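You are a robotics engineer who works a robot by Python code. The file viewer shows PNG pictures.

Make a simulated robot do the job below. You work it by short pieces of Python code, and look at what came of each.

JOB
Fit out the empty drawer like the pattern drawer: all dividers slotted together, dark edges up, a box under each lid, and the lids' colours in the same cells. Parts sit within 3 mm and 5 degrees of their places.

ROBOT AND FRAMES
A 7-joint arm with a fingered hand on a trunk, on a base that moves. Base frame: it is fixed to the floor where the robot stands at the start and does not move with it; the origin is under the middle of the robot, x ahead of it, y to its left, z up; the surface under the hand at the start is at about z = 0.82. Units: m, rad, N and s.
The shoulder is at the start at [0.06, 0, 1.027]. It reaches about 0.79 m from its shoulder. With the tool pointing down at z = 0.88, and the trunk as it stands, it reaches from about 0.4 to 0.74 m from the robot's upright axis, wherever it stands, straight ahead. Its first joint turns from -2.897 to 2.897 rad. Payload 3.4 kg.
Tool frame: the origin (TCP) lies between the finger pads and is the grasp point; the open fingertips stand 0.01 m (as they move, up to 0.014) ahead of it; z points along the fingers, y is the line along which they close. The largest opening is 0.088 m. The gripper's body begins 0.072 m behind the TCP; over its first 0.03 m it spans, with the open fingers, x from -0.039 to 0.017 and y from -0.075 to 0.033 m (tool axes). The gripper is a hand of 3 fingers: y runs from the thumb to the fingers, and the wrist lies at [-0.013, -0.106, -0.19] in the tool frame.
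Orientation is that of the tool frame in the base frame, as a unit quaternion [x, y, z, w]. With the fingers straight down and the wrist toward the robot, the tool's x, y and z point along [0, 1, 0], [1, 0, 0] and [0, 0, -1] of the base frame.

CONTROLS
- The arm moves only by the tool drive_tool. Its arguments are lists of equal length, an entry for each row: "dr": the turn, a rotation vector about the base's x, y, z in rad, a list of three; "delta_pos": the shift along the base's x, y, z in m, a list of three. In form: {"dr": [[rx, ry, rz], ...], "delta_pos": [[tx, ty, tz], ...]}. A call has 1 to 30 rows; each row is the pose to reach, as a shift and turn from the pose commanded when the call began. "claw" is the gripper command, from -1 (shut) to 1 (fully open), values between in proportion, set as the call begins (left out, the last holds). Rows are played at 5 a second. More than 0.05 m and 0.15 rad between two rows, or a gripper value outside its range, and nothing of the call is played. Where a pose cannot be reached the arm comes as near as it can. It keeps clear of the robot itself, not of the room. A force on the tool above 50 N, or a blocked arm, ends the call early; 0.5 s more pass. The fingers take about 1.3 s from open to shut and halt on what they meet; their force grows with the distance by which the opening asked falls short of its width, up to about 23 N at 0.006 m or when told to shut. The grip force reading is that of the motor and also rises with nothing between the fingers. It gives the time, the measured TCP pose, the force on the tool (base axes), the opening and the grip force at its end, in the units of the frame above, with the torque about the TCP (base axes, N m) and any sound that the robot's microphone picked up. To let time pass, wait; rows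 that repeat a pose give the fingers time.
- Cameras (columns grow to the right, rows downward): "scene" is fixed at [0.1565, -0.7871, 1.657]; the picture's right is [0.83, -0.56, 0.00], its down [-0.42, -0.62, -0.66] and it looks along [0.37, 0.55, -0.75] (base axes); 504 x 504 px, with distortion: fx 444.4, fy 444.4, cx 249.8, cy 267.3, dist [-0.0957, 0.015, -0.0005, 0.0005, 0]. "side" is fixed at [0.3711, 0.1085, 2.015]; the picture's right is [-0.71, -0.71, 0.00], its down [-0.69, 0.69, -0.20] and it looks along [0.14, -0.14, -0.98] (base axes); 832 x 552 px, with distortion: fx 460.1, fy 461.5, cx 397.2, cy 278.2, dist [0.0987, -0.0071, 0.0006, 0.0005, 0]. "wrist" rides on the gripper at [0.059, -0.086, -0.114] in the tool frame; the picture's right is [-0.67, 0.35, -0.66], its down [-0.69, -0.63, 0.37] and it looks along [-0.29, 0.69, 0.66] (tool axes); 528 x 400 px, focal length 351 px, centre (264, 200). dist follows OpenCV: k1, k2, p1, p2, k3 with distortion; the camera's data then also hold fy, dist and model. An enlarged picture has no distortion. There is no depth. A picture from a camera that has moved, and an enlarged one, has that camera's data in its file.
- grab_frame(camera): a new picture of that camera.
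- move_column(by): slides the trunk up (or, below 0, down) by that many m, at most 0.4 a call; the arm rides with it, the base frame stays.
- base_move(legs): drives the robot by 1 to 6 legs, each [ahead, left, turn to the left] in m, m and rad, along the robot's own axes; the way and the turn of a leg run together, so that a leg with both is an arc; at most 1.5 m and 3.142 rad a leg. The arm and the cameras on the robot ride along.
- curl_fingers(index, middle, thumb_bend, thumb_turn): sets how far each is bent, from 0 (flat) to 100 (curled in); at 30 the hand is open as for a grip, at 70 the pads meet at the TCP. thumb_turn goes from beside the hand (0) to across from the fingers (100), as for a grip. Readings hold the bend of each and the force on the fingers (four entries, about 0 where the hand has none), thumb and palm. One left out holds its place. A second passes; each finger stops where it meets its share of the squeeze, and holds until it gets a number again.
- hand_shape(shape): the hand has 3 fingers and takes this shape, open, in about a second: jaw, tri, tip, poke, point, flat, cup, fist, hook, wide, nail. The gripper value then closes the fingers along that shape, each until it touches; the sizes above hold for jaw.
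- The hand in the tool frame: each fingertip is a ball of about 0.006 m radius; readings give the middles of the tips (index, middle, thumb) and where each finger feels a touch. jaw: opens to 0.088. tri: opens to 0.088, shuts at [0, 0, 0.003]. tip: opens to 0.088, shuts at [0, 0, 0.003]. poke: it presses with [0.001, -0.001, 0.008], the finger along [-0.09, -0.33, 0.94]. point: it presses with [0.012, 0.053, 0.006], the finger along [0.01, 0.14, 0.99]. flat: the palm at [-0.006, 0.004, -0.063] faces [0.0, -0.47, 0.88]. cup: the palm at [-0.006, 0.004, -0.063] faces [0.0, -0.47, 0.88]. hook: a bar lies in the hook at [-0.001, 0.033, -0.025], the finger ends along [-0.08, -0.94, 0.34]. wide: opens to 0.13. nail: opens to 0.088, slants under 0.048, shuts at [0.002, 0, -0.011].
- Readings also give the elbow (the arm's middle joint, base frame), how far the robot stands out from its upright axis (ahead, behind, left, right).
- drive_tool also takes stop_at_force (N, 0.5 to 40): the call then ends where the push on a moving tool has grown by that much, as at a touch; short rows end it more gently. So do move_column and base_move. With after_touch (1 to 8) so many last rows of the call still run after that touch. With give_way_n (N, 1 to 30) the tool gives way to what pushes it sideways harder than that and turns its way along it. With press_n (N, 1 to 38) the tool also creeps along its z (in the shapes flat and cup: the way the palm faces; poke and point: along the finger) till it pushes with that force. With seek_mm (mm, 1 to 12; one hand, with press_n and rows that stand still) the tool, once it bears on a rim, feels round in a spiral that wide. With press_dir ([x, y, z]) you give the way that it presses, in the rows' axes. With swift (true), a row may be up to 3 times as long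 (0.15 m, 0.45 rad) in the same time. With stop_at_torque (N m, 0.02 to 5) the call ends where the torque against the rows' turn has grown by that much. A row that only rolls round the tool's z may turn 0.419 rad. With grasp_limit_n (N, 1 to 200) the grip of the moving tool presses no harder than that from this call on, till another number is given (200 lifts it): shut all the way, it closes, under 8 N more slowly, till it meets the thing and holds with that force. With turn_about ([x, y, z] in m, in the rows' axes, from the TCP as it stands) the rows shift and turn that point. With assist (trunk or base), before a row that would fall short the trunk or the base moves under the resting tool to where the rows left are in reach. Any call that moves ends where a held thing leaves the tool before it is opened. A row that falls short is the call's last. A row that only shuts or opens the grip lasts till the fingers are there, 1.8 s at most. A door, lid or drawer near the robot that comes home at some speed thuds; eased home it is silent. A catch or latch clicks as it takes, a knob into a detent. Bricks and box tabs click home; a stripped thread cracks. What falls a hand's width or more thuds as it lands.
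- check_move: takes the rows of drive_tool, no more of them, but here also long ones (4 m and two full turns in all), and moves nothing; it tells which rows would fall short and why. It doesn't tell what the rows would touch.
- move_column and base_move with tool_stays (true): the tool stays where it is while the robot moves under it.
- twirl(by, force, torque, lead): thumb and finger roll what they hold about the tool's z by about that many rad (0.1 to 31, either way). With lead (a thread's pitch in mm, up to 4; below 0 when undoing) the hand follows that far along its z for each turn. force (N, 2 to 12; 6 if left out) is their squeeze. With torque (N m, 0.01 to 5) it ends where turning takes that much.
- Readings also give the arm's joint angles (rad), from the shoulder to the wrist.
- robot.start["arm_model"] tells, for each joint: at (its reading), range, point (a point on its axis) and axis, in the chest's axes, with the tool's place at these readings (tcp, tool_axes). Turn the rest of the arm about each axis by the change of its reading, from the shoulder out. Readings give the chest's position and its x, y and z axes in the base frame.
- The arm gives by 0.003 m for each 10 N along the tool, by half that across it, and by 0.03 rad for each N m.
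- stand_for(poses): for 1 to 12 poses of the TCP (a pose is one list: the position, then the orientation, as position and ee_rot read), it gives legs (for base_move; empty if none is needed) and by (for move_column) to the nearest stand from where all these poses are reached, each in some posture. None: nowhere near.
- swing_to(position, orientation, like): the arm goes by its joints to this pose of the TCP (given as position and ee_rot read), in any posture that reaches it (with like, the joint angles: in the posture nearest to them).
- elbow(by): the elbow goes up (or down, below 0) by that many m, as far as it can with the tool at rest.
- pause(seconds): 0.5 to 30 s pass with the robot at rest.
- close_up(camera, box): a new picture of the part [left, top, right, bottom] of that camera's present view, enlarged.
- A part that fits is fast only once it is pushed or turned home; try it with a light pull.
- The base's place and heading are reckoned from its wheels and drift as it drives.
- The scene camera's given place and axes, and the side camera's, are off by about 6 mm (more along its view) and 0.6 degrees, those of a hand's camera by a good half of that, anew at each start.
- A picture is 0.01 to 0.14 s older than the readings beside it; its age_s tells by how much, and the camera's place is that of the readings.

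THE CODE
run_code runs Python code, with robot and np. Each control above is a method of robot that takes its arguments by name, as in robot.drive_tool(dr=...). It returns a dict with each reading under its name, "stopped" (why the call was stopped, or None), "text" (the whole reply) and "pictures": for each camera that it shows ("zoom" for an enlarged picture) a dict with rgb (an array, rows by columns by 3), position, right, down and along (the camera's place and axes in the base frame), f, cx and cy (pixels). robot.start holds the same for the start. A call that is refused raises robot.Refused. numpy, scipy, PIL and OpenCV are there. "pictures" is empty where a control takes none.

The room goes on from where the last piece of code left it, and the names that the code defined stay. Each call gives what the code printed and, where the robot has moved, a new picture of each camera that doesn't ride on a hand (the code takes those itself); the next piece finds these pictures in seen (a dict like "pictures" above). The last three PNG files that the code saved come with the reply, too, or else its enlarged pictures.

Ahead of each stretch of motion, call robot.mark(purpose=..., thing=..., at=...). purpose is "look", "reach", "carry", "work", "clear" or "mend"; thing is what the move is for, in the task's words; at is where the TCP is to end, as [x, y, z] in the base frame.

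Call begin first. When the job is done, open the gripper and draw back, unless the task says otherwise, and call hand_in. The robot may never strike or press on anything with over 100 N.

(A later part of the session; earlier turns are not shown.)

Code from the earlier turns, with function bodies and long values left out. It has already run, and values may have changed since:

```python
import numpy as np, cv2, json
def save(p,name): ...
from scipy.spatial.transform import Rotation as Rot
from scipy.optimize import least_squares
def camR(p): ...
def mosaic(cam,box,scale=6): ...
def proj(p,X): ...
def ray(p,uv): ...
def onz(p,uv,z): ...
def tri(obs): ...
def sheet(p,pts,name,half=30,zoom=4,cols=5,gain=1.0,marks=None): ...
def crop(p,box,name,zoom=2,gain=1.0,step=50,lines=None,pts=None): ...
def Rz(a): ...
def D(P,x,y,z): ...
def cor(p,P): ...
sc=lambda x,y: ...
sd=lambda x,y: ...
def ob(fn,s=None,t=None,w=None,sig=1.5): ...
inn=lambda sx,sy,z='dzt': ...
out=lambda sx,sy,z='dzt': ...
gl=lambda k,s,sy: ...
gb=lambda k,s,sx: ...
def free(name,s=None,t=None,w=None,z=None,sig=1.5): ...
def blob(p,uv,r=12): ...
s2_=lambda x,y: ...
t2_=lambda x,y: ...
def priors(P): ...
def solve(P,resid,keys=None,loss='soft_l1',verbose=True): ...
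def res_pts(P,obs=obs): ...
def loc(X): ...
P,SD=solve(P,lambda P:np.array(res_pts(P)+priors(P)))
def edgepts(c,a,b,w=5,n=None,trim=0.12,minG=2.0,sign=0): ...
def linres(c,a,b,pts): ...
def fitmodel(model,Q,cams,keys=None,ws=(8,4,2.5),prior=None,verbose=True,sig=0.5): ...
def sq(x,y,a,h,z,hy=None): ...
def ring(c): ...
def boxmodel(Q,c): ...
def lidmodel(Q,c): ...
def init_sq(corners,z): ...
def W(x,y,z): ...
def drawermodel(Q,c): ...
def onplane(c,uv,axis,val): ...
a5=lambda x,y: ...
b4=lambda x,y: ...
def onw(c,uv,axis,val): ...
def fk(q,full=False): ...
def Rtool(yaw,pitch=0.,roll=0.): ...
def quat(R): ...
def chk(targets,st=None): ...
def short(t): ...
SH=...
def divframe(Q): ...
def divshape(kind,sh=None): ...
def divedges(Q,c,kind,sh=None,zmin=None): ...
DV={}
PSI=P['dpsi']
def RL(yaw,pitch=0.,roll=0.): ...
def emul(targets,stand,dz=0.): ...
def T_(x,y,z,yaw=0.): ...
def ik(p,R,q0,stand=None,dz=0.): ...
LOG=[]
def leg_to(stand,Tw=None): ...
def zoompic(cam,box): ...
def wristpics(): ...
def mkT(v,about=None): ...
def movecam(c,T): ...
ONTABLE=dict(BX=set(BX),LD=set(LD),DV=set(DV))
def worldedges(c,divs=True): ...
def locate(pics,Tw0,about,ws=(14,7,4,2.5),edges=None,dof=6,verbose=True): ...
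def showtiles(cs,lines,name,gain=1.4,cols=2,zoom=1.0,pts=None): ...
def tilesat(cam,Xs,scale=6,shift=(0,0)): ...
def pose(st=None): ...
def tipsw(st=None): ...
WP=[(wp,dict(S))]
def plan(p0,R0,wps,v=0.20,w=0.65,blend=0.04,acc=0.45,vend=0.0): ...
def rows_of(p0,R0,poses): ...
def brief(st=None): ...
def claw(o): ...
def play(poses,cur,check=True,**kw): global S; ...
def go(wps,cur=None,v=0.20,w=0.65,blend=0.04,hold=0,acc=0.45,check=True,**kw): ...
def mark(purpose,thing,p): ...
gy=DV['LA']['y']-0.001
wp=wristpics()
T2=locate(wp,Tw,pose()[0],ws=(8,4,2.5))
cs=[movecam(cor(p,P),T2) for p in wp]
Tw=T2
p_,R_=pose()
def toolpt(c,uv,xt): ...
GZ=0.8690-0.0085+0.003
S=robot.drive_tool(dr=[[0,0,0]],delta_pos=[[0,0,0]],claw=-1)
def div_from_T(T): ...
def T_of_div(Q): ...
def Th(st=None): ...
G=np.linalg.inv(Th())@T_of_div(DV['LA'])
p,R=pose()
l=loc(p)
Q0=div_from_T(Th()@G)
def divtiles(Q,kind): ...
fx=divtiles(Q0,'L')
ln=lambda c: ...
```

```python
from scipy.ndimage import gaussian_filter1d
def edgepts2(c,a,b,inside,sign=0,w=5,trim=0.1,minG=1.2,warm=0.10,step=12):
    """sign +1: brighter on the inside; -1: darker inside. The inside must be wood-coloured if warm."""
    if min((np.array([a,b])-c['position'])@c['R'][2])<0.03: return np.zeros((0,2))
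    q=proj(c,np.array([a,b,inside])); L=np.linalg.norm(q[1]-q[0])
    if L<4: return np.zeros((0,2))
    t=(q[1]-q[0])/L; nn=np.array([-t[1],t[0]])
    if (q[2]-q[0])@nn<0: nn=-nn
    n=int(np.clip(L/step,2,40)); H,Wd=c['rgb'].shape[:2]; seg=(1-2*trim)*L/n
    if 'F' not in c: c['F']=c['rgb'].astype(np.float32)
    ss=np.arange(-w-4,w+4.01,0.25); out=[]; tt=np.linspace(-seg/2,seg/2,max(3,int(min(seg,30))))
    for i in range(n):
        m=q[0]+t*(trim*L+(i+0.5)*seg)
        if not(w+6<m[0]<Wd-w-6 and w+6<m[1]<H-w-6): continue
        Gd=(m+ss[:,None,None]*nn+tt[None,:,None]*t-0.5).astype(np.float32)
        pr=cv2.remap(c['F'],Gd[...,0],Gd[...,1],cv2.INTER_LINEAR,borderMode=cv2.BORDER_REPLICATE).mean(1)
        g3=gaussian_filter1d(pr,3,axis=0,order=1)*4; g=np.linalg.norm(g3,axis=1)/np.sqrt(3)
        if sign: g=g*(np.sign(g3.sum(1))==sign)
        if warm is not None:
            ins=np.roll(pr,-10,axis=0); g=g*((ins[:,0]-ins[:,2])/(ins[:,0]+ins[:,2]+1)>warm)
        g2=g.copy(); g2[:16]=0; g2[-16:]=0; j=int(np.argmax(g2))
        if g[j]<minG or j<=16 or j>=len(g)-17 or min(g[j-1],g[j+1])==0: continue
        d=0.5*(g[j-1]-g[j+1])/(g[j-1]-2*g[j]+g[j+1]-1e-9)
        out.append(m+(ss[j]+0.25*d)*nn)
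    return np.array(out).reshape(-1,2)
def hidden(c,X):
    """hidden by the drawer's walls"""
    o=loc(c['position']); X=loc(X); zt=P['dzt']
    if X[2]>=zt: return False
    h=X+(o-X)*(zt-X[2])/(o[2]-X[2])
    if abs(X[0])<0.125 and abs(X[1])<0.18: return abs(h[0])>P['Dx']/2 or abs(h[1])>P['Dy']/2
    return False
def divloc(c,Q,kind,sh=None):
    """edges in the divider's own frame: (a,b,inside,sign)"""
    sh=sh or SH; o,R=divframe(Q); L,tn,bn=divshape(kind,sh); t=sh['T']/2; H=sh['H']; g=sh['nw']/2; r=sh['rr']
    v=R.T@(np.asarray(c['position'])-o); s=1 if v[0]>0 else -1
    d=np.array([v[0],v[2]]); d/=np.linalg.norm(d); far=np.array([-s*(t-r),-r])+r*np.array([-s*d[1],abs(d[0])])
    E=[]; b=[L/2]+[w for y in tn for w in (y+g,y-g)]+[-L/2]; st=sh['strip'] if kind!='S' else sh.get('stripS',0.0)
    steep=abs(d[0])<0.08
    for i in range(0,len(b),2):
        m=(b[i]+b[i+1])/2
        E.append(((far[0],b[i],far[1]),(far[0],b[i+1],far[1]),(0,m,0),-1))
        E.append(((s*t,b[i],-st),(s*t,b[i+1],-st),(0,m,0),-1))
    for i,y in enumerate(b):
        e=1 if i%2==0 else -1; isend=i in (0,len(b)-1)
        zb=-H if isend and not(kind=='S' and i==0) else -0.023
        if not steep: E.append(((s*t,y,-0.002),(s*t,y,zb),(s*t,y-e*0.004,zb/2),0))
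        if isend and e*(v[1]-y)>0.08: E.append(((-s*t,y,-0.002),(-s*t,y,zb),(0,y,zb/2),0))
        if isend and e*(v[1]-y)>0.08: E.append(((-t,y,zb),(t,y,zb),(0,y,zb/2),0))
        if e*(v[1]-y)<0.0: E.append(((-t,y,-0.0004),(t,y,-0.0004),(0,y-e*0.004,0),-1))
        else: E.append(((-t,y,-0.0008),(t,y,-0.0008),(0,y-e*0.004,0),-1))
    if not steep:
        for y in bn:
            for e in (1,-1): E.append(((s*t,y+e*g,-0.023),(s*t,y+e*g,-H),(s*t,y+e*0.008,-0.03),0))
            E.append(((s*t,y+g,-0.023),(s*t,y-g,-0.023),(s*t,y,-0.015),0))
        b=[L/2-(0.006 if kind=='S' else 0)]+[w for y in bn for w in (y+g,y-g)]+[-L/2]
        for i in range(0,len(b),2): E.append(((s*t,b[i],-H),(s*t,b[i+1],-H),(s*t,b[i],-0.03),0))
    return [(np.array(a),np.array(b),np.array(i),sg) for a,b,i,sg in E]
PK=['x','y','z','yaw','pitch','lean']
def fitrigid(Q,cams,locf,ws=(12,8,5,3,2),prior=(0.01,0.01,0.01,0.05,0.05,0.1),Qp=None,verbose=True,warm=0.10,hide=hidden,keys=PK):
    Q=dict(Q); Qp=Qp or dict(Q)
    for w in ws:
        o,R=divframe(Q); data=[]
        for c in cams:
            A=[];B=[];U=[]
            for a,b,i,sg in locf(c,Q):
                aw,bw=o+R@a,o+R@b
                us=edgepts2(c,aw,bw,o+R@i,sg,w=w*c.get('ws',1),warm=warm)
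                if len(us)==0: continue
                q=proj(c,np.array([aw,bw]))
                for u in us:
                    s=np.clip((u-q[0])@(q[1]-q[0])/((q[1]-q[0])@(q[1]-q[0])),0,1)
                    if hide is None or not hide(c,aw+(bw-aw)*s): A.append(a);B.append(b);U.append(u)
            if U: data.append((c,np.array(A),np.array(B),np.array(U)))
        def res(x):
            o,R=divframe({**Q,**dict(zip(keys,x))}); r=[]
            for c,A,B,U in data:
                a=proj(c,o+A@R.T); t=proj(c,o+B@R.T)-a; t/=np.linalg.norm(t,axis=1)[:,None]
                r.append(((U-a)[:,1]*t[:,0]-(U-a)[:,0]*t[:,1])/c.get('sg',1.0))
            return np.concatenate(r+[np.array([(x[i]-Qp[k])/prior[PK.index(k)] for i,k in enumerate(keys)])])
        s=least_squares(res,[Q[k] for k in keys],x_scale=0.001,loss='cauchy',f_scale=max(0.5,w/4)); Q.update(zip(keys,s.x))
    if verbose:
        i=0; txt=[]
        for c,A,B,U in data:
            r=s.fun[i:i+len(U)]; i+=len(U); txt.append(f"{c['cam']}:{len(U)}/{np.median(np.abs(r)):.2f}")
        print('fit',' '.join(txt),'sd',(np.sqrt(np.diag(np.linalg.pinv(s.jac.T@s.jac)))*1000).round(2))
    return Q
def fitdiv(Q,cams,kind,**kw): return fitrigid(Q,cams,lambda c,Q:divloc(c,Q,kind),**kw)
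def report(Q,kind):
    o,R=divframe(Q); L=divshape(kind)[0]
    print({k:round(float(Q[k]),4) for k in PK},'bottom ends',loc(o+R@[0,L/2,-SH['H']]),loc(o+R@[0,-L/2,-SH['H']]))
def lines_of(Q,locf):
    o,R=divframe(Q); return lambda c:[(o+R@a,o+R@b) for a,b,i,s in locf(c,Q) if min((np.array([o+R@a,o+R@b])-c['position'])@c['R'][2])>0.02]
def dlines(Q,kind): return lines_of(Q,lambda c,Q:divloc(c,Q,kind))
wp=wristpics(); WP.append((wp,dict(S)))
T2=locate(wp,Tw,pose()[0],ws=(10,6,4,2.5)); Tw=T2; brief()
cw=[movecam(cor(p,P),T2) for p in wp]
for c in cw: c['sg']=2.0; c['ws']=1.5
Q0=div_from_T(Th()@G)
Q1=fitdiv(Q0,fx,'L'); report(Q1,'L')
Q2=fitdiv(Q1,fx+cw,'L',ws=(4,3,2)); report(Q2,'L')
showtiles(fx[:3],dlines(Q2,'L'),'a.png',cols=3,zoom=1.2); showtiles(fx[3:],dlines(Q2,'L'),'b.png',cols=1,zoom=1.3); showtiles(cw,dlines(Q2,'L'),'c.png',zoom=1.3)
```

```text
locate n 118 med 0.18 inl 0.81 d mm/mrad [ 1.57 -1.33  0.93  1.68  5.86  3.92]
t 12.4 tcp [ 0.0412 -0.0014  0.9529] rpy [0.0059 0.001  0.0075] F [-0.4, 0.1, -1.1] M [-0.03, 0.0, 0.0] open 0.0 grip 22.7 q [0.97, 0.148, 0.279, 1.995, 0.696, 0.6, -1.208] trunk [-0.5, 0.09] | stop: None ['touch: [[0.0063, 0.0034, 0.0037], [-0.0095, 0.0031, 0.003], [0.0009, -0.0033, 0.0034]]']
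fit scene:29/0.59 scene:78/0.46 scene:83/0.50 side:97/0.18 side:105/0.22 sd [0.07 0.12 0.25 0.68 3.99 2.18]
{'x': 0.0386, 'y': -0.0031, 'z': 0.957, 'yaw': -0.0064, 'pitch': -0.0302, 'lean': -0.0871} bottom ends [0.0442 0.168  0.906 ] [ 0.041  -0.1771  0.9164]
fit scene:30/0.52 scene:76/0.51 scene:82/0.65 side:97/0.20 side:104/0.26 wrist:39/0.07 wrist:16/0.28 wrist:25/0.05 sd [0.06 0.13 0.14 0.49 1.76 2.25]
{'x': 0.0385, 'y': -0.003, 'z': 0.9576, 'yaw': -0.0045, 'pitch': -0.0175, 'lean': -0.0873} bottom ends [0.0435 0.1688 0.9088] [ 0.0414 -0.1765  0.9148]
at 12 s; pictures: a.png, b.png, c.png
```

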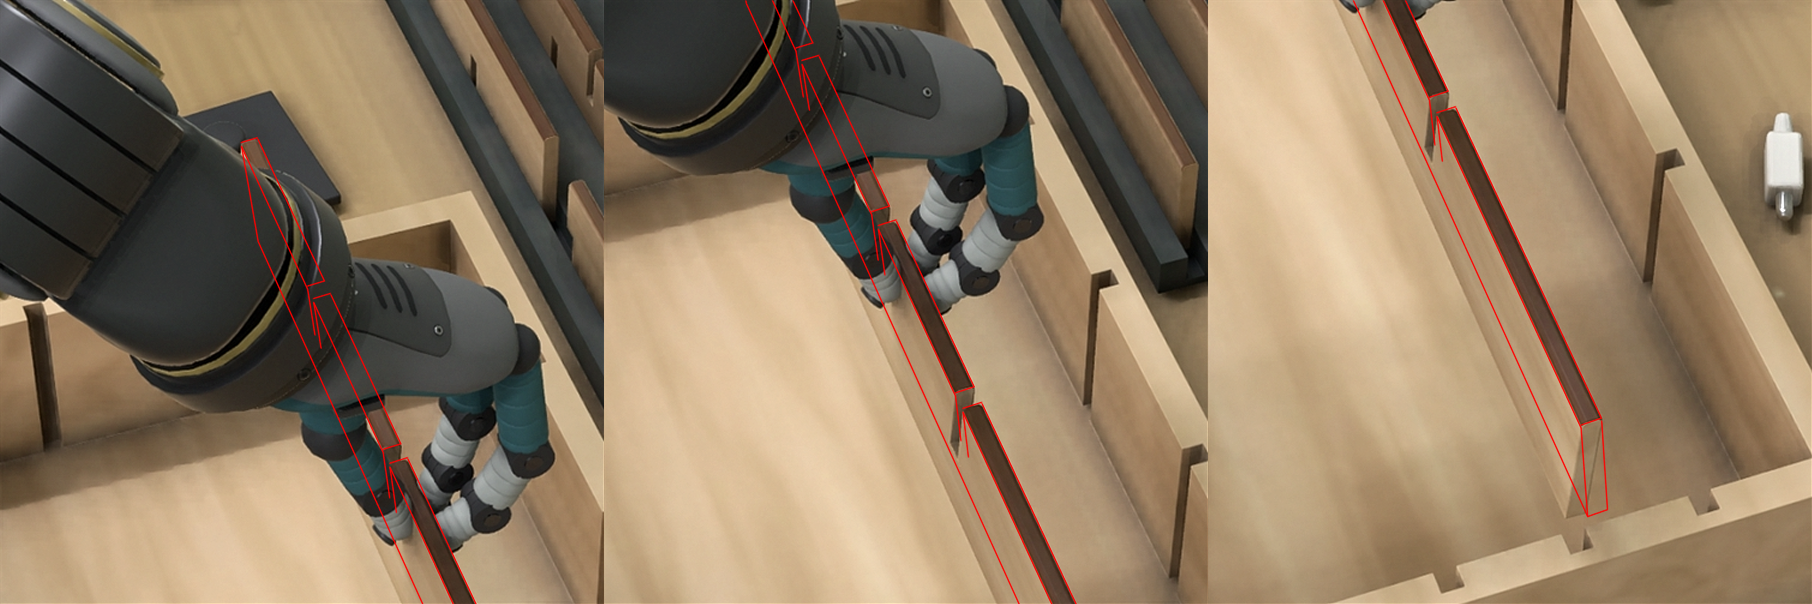

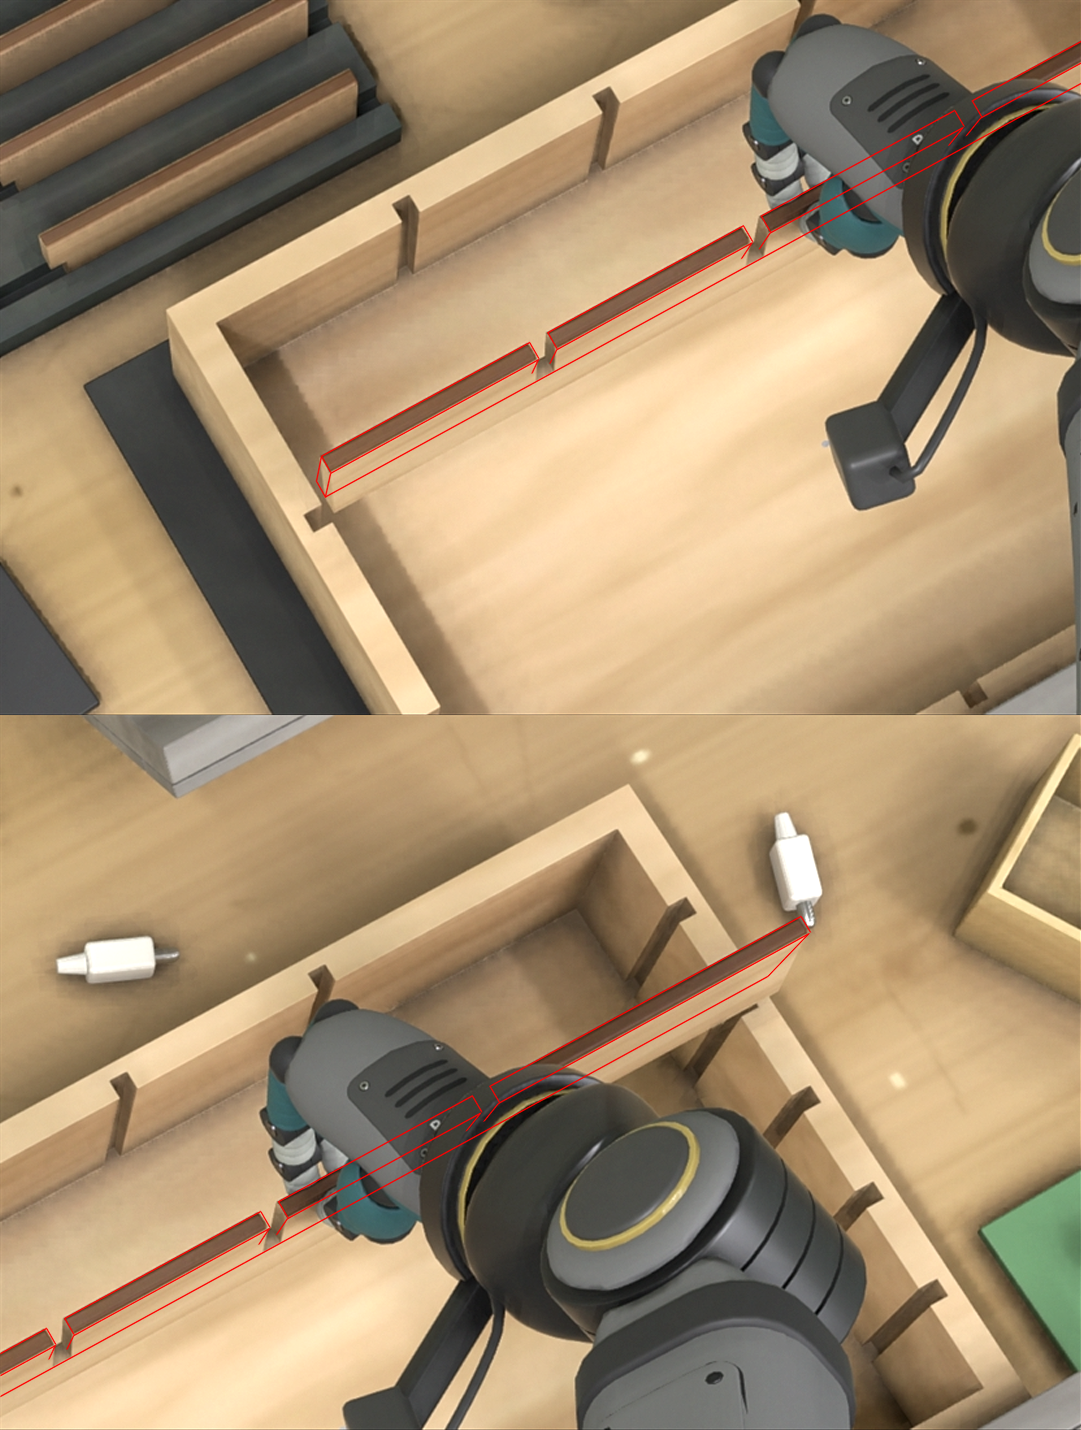

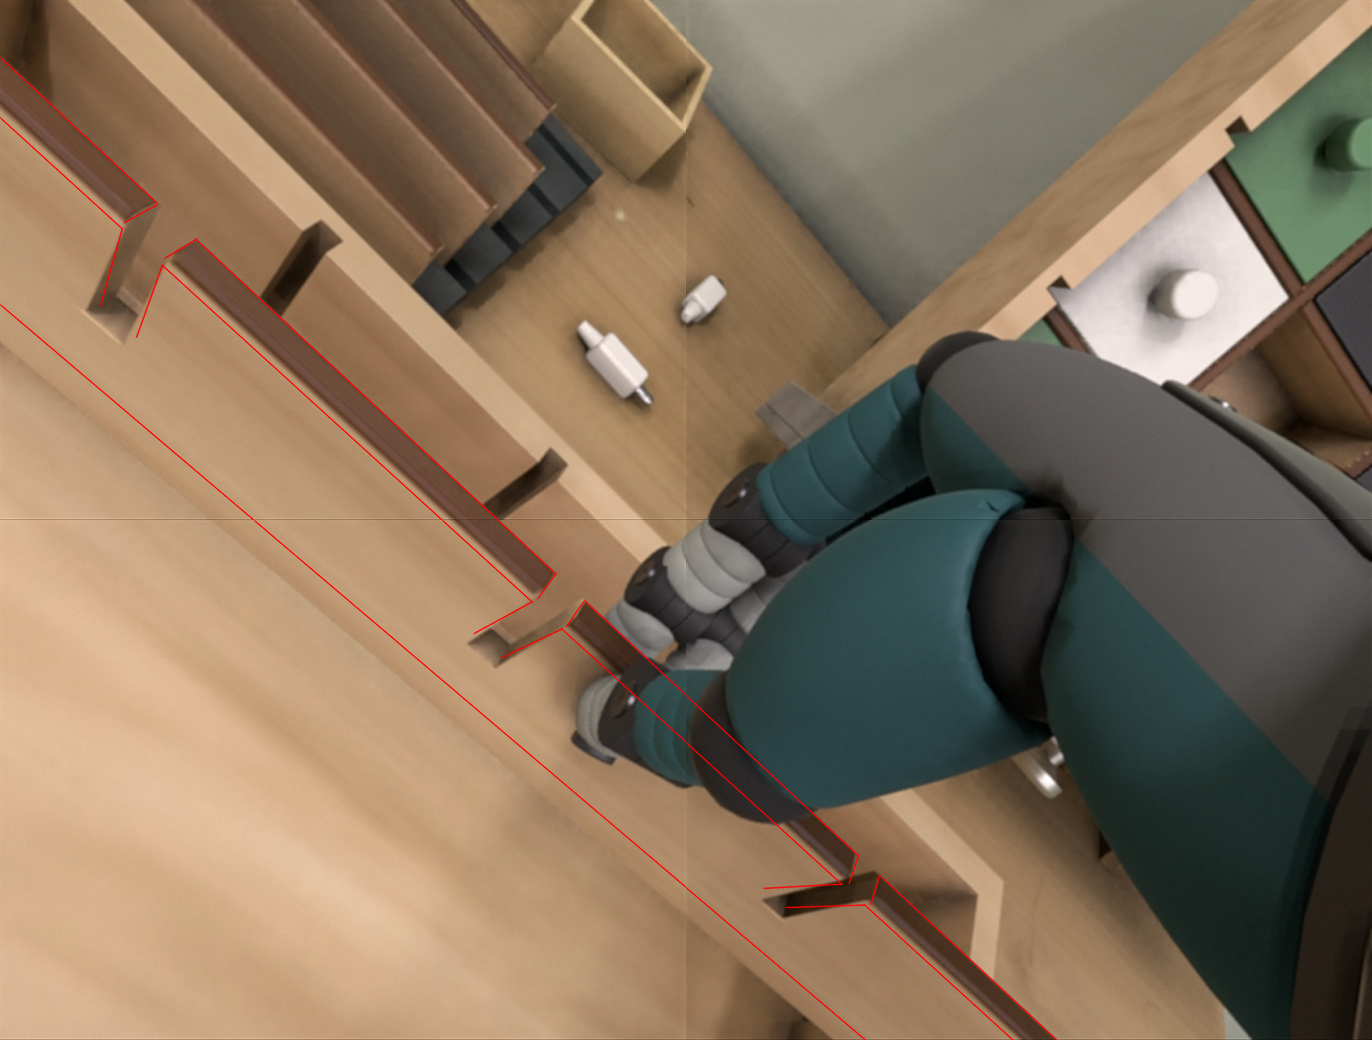

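```python
def gradimg(c,sig=1.5):
    if 'GX' not in c:
        f=cv2.GaussianBlur(c['rgb'].astype(np.float32),(0,0),sig)
        c['GX']=cv2.Sobel(f,cv2.CV_32F,1,0,ksize=3)/8; c['GY']=cv2.Sobel(f,cv2.CV_32F,0,1,ksize=3)/8
        c['WARM']=((f[...,0]-f[...,2])/(f[...,0]+f[...,2]+1)).astype(np.float32)
    return c
def score(Q,cams,locf,cap=3.0,warm=0.08,hide=None):
    o,R=divframe(Q); tot=0
    for c in cams:
        gradimg(c); H,Wd=c['rgb'].shape[:2]
        for a,b,i,sg in locf(c,Q):
            X=o+np.array([a,b,i])@R.T
            if min((X-c['position'])@c['R'][2])<0.03: continue
            q=proj(c,X); L=np.linalg.norm(q[1]-q[0])
            if L<4: continue
            t=(q[1]-q[0])/L; nn=np.array([-t[1],t[0]]); nn=nn if (q[2]-q[0])@nn>0 else -nn
            n=int(np.clip(np.linalg.norm(b-a)/0.002,3,80)); U=q[0]+np.linspace(0.05,0.95,n)[:,None]*(q[1]-q[0])-0.5
            ok=(U[:,0]>5)&(U[:,0]<Wd-5)&(U[:,1]>5)&(U[:,1]<H-5)
            if not ok.any(): continue
            U=U[ok].astype(np.float32)[None]; rm=lambda im,U:cv2.remap(im,U[...,0],U[...,1],cv2.INTER_LINEAR)[0]
            g3=rm(c['GX'],U)*nn[0]+rm(c['GY'],U)*nn[1]; g=np.linalg.norm(g3,axis=1)/np.sqrt(3)
            if sg: g=g*(np.sign(g3.sum(1))==sg)
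            if warm is not None: g=g*(rm(c['WARM'],(U+3*nn).astype(np.float32))>warm)
            tot+=np.tanh(g/cap).sum()
    return tot
def scan(Q,key,vals,cams,locf,**kw):
    sc_=[score({**Q,key:v},cams,locf,**kw) for v in vals]; j=int(np.argmax(sc_)); return {**Q,key:vals[j]},np.array(sc_)
lf=lambda c,Q:divloc(c,Q,'L')
Q3,sc_=scan(Q2,'lean',np.arange(-0.15,0.2,0.005),fx+cw,lf); print(sc_.round(0),Q3['lean'])
Q3=fitdiv(Q3,fx+cw,'L',ws=(5,3,2,2)); report(Q3,'L')
Q4=fitdiv(Q3,fx,'L',ws=(3,2,2)); report(Q4,'L')
showtiles(fx[:3],dlines(Q3,'L'),'a.png',cols=3,zoom=1.2); showtiles(fx[3:],dlines(Q3,'L'),'b.png',cols=1,zoom=1.3); showtiles(cw,dlines(Q3,'L'),'c.png',zoom=1.3)
```

```text
[ 993.  993. 1114. 1116. 1118. 1114. 1118. 1120. 1122. 1133. 1137. 1140. 1143. 1144. 1147. 1150. 1152. 1154. 1153. 1154. 1151. 1153. 1157. 1161. 1165. 1172.
 1181. 1188. 1195. 1201. 1207. 1212. 1214. 1215. 1210. 1220. 1243. 1266. 1280. 1285. 1280. 1268. 1245. 1214. 1177. 1145. 1126. 1116. 1106. 1095. 1088. 1078.
 1067. 1059. 1051. 1045. 1043. 1040. 1037. 1032. 1025. 1018. 1011. 1004. 1000.  995.  992.  992.  990.  987.] 0.04500000000000018
fit scene:34/0.38 scene:85/0.33 scene:110/0.28 side:118/0.26 side:123/0.26 wrist:44/0.13 wrist:26/0.24 wrist:29/0.24 sd [0.05 0.08 0.12 0.61 1.47 1.54]
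{'x': 0.0387, 'y': -0.0029, 'z': 0.9576, 'yaw': -0.006, 'pitch': -0.0153, 'lean': 0.0516} bottom ends [0.0372 0.169  0.9091] [ 0.0354 -0.1762  0.9144]
fit scene:34/0.45 scene:85/0.36 scene:110/0.28 side:117/0.25 side:122/0.29 sd [0.06 0.09 0.22 0.79 2.51 1.67]
{'x': 0.0389, 'y': -0.003, 'z': 0.9569, 'yaw': -0.0075, 'pitch': -0.0209, 'lean': 0.0513} bottom ends [0.0376 0.1687 0.9074] [ 0.0354 -0.1766  0.9146]
at 12 s; pictures: a.png, b.png, c.png
```

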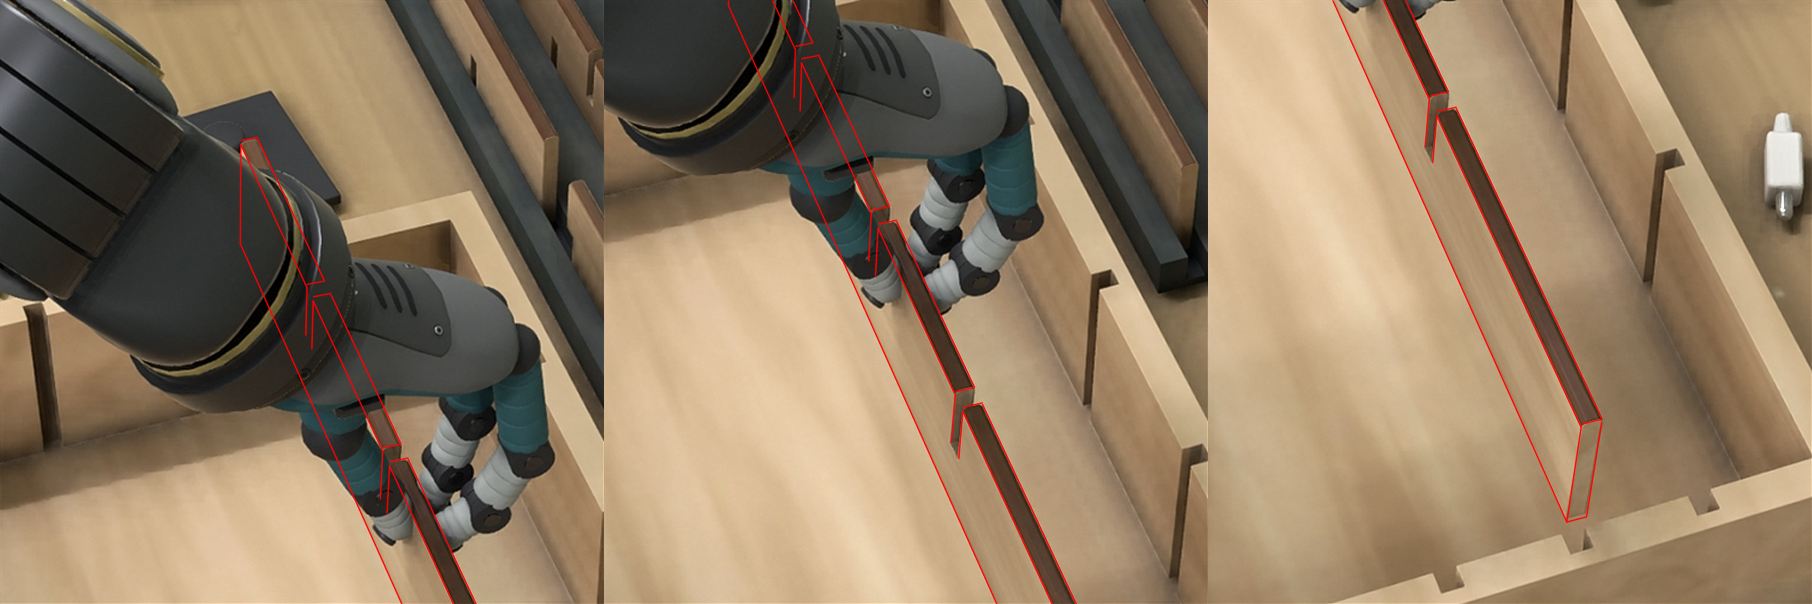

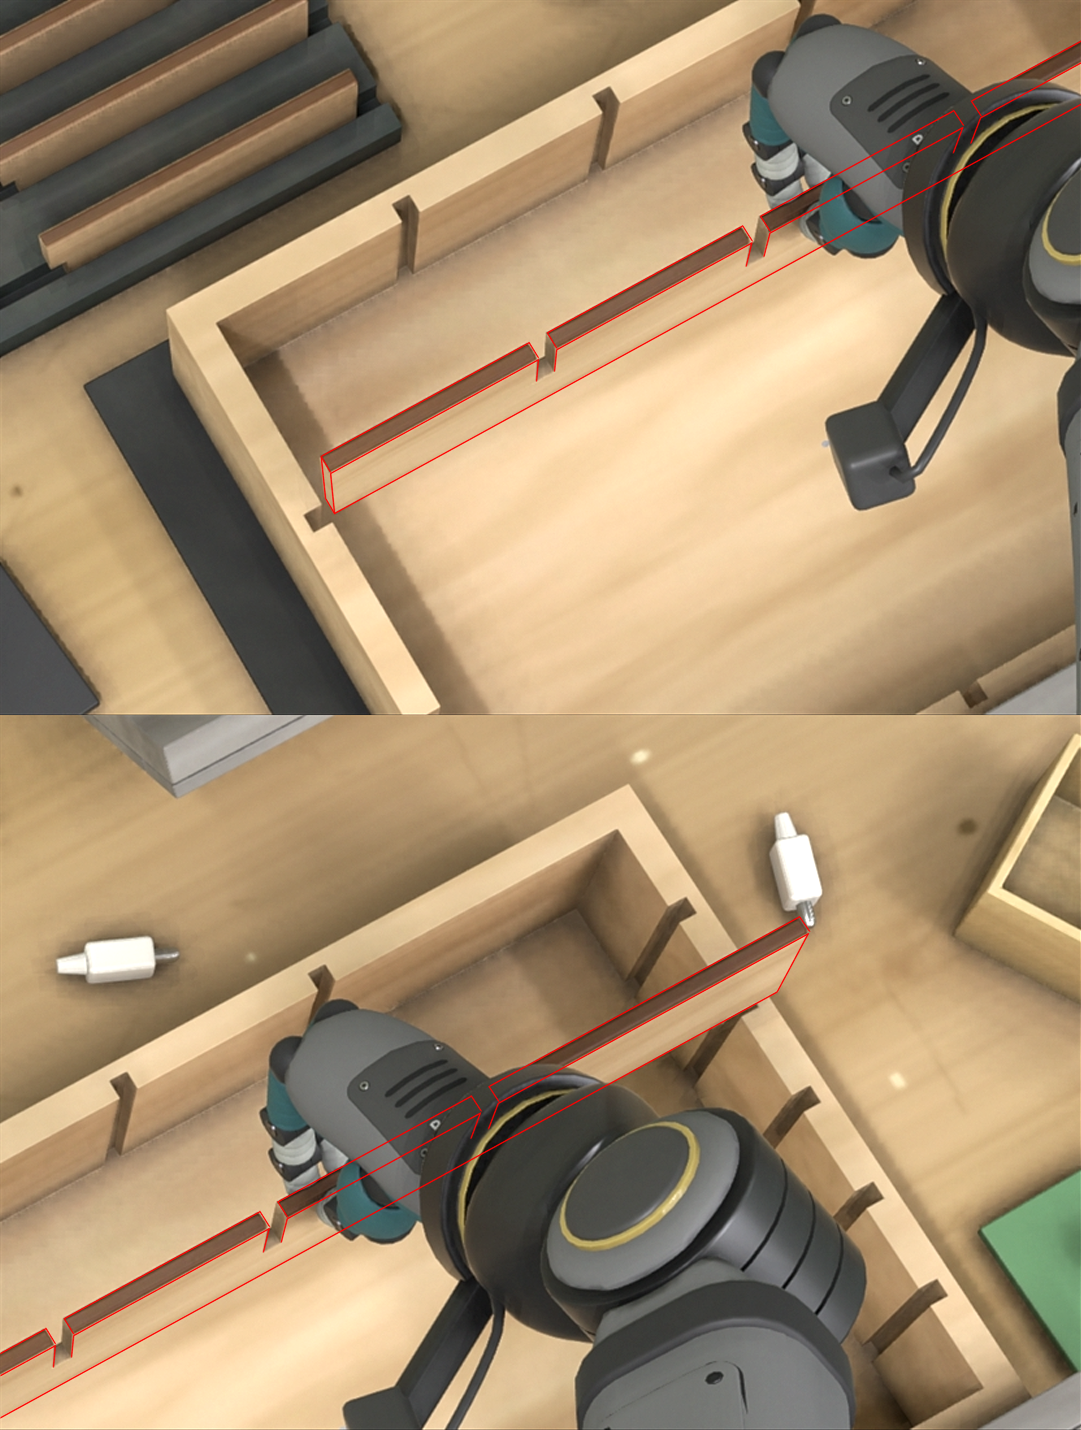

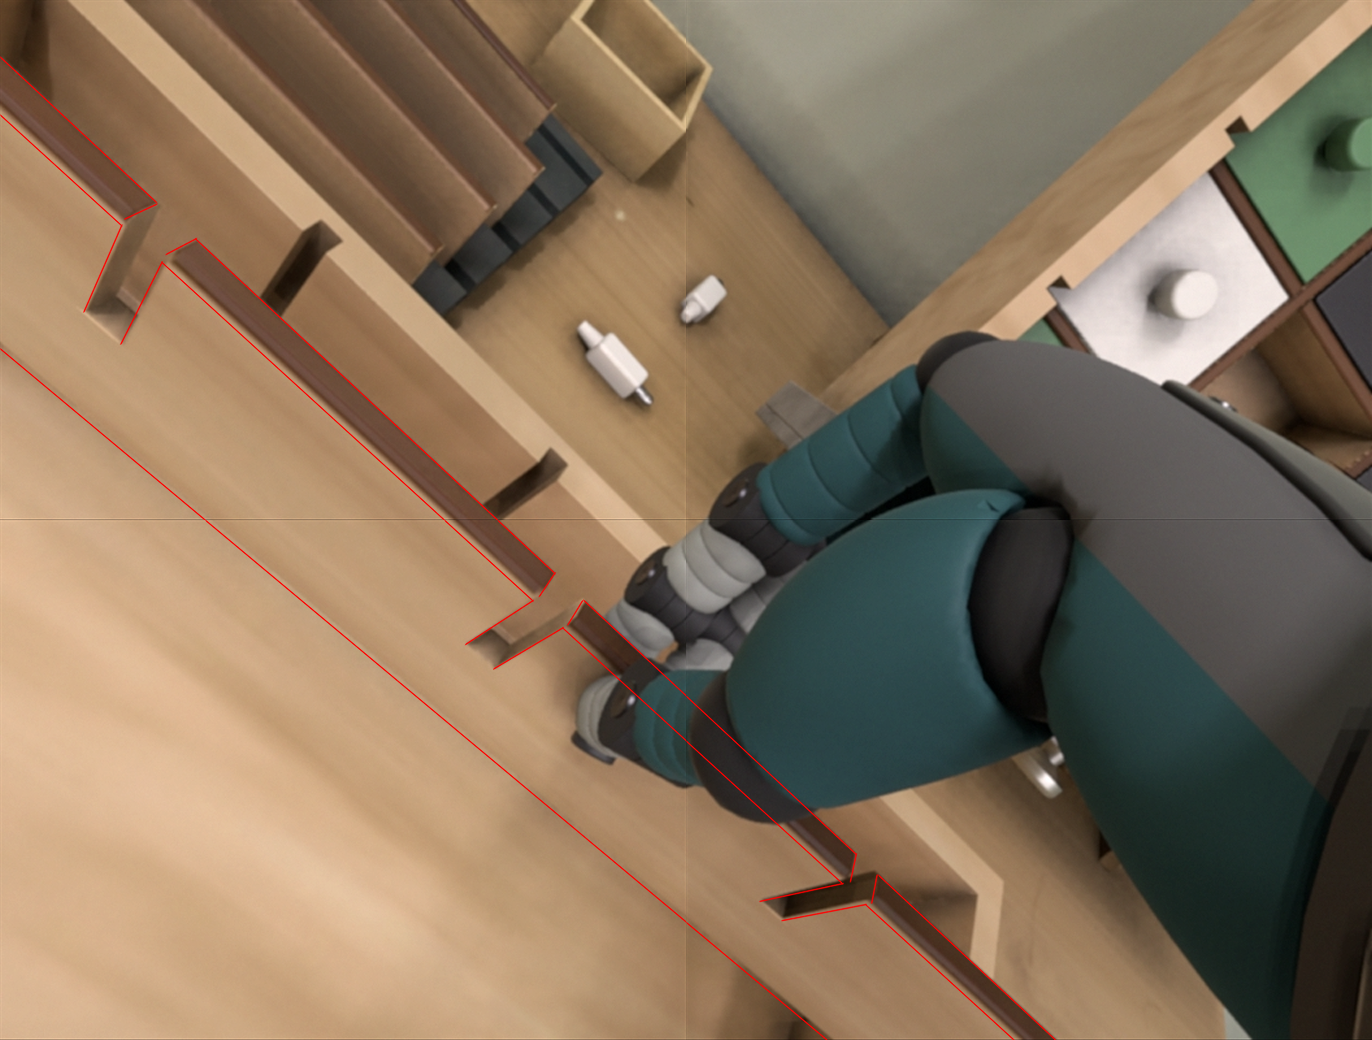

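```python
def fitshape(Q,cams,kind,skeys,ws=(3,2,2)):
    Q={**SH,**{k:Q[k] for k in PK}}; keys=PK+skeys
    for w in ws:
        o,R=divframe(Q); data=[]; Qf=dict(Q)
        for c in cams:
            I=[];U=[]
            for ei,(a,b,i,sg) in enumerate(divloc(c,Qf,kind,Q)):
                for u in edgepts2(c,o+R@a,o+R@b,o+R@i,sg,w=w*c.get('ws',1)): I.append(ei);U.append(u)
            if U: data.append((c,np.array(I),np.array(U)))
        def res(x,split=False):
            Z={**Q,**dict(zip(keys,x))}; o,R=divframe(Z); r=[]
            for c,I,U in data:
                E=divloc(c,Qf,kind,Z); A=np.array([e[0] for e in E])[I]; B=np.array([e[1] for e in E])[I]
                a=proj(c,o+A@R.T); t=proj(c,o+B@R.T)-a; t/=np.linalg.norm(t,axis=1)[:,None]
                r.append(((U-a)[:,1]*t[:,0]-(U-a)[:,0]*t[:,1])/c.get('sg',1.0))
            return r if split else np.concatenate(r)
        s=least_squares(res,[Q[k] for k in keys],x_scale=0.001,loss='cauchy',f_scale=0.4); Q.update(zip(keys,s.x))
    for (c,I,U),r in zip(data,res(s.x,True)):
        print(c['cam'],np.median(np.abs(r)).round(2),{int(i):(int((I==i).sum()),float(np.median(r[I==i]).round(1))) for i in np.unique(I)})
    print({k:round(float(Q[k]),5) for k in keys})
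    return Q
Z=fitshape(Q3,fx+cw,'L',['H','T','strip','rr','nw','LL','Ln'])
Z2=fitshape(Z,fx,'L',['H','T','strip','rr','nw','LL','Ln'])
c=fx[2]; crop(c,(250,300,400,480),'a.png',zoom=6,gain=1.5,lines=lines_of(Z,lambda c,Q:divloc(c,Q,'L',Z))(c),step=0)
c=fx[3]; crop(c,(200,310,340,430),'b.png',zoom=7,gain=1.3,lines=lines_of(Z,lambda c,Q:divloc(c,Q,'L',Z))(c),step=0)
c=fx[4]; crop(c,(520,130,660,270),'c.png',zoom=7,gain=1.3,lines=lines_of(Z,lambda c,Q:divloc(c,Q,'L',Z))(c),step=0)
```

```text
scene 0.12 {1: (2, -0.8), 2: (2, 0.0), 3: (2, 0.0), 4: (11, 0.2), 5: (8, 0.1), 15: (1, -0.5), 17: (1, 0.3), 26: (6, 0.1)}
scene 0.08 {1: (1, 0.2), 2: (2, 0.1), 3: (2, -0.0), 4: (12, 0.1), 5: (9, 0.1), 6: (15, 0.1), 7: (15, 0.1), 15: (1, -0.5), 17: (1, 0.4), 19: (2, -0.3), 20: (3, -1.6), 21: (2, 0.3), 26: (20, -0.0)}
scene 0.1 {4: (6, -0.1), 5: (6, -0.1), 6: (24, -0.1), 7: (24, -0.0), 19: (2, 0.1), 21: (2, 0.6), 22: (6, -1.0), 23: (6, -0.3), 24: (2, -0.0), 26: (26, -0.1)}
side 0.08 {0: (15, -0.1), 1: (15, -0.0), 2: (14, -0.0), 3: (14, 0.0), 4: (4, 0.3), 5: (2, 0.0), 6: (6, 0.2), 7: (4, 0.2), 8: (1, -0.4), 9: (2, 0.3), 10: (2, -0.1), 11: (2, 0.7), 12: (2, 0.4), 13: (2, 0.2), 14: (2, 1.0), 15: (2, 0.2), 16: (2, 0.7), 17: (2, 0.1), 18: (2, 1.4), 19: (2, 0.0), 26: (21, 0.2)}
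side 0.11 {0: (1, -0.2), 1: (2, -0.1), 2: (14, -0.1), 3: (14, -0.1), 4: (4, 0.2), 5: (2, -0.0), 6: (22, 0.1), 7: (21, 0.1), 12: (2, 0.5), 13: (2, 0.3), 14: (2, 1.1), 15: (2, 0.3), 16: (2, 0.7), 17: (2, 0.1), 18: (2, 1.4), 19: (2, 0.0), 25: (2, -0.5), 26: (22, 0.1)}
wrist 0.03 {0: (5, 0.1), 1: (5, 0.0), 2: (25, -0.0), 3: (26, -0.0), 11: (2, 0.2), 13: (2, -0.0), 24: (7, 0.3)}
wrist 0.12 {2: (1, -0.1), 3: (4, -0.0), 4: (4, 0.0), 5: (3, 0.1), 14: (5, -0.3), 15: (2, 0.5), 16: (5, 0.6), 17: (1, 1.0), 24: (14, 0.1)}
wrist 0.1 {4: (2, -0.0), 5: (4, -0.1), 6: (14, -0.0), 7: (11, -0.1), 18: (4, 1.3), 19: (2, 1.1), 24: (5, -0.4)}
{'x': 0.03822, 'y': -0.00335, 'z': 0.95715, 'yaw': -0.00698, 'pitch': -0.01679, 'lean': 0.06289, 'H': 0.04247, 'T': 0.00581, 'strip': -0.00016, 'rr': -0.00089, 'nw': 0.00689, 'LL': 0.34678, 'Ln': 0.09671}
scene 0.15 {0: (2, -0.1), 1: (2, -0.4), 2: (2, -0.2), 3: (2, -0.2), 4: (11, 0.0), 5: (8, -0.2), 9: (2, 0.3), 17: (1, 0.0), 26: (7, -0.0)}
scene 0.09 {2: (2, -0.1), 3: (2, -0.2), 4: (12, -0.0), 5: (10, -0.2), 6: (15, 0.1), 7: (14, 0.0), 17: (1, -0.0), 18: (3, -0.2), 19: (2, -0.5), 20: (3, 0.3), 21: (2, 0.6), 26: (21, -0.1)}
scene 0.12 {4: (6, -0.2), 5: (7, -0.3), 6: (23, -0.1), 7: (23, -0.1), 18: (3, -0.6), 19: (2, -0.1), 20: (3, -0.1), 21: (2, 1.0), 22: (6, -0.5), 23: (4, -0.9), 24: (2, -0.1), 25: (2, -0.4), 26: (27, -0.1)}
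side 0.15 {0: (15, -0.1), 1: (15, 0.1), 2: (14, -0.0), 3: (14, 0.1), 4: (4, 0.3), 5: (2, 0.2), 6: (6, 0.3), 7: (2, 0.4), 8: (1, -0.9), 9: (2, 0.4), 10: (2, -0.2), 11: (2, 0.8), 12: (2, -0.2), 13: (2, 0.0), 14: (2, 0.1), 15: (2, 0.1), 16: (2, -0.1), 17: (2, -0.3), 18: (2, 0.4), 19: (2, 0.0), 26: (21, 0.3)}
side 0.2 {0: (1, -0.2), 1: (2, -0.0), 2: (14, -0.1), 3: (14, 0.1), 4: (4, 0.3), 5: (2, 0.1), 6: (22, 0.2), 7: (19, 0.4), 12: (2, -0.2), 13: (2, 0.1), 14: (2, 0.1), 15: (2, 0.2), 16: (2, -0.1), 17: (2, -0.3), 18: (2, 0.4), 19: (2, -0.0), 24: (4, 1.2), 25: (2, 0.2), 26: (22, 0.2)}
{'x': 0.03886, 'y': -0.0031, 'z': 0.95705, 'yaw': -0.00844, 'pitch': -0.02233, 'lean': 0.07084, 'H': 0.04397, 'T': 0.00544, 'strip': 0.00235, 'rr': 0.00075, 'nw': 0.00672, 'LL': 0.3461, 'Ln': 0.09632}
at 12 s; pictures: a.png, b.png, c.png
```

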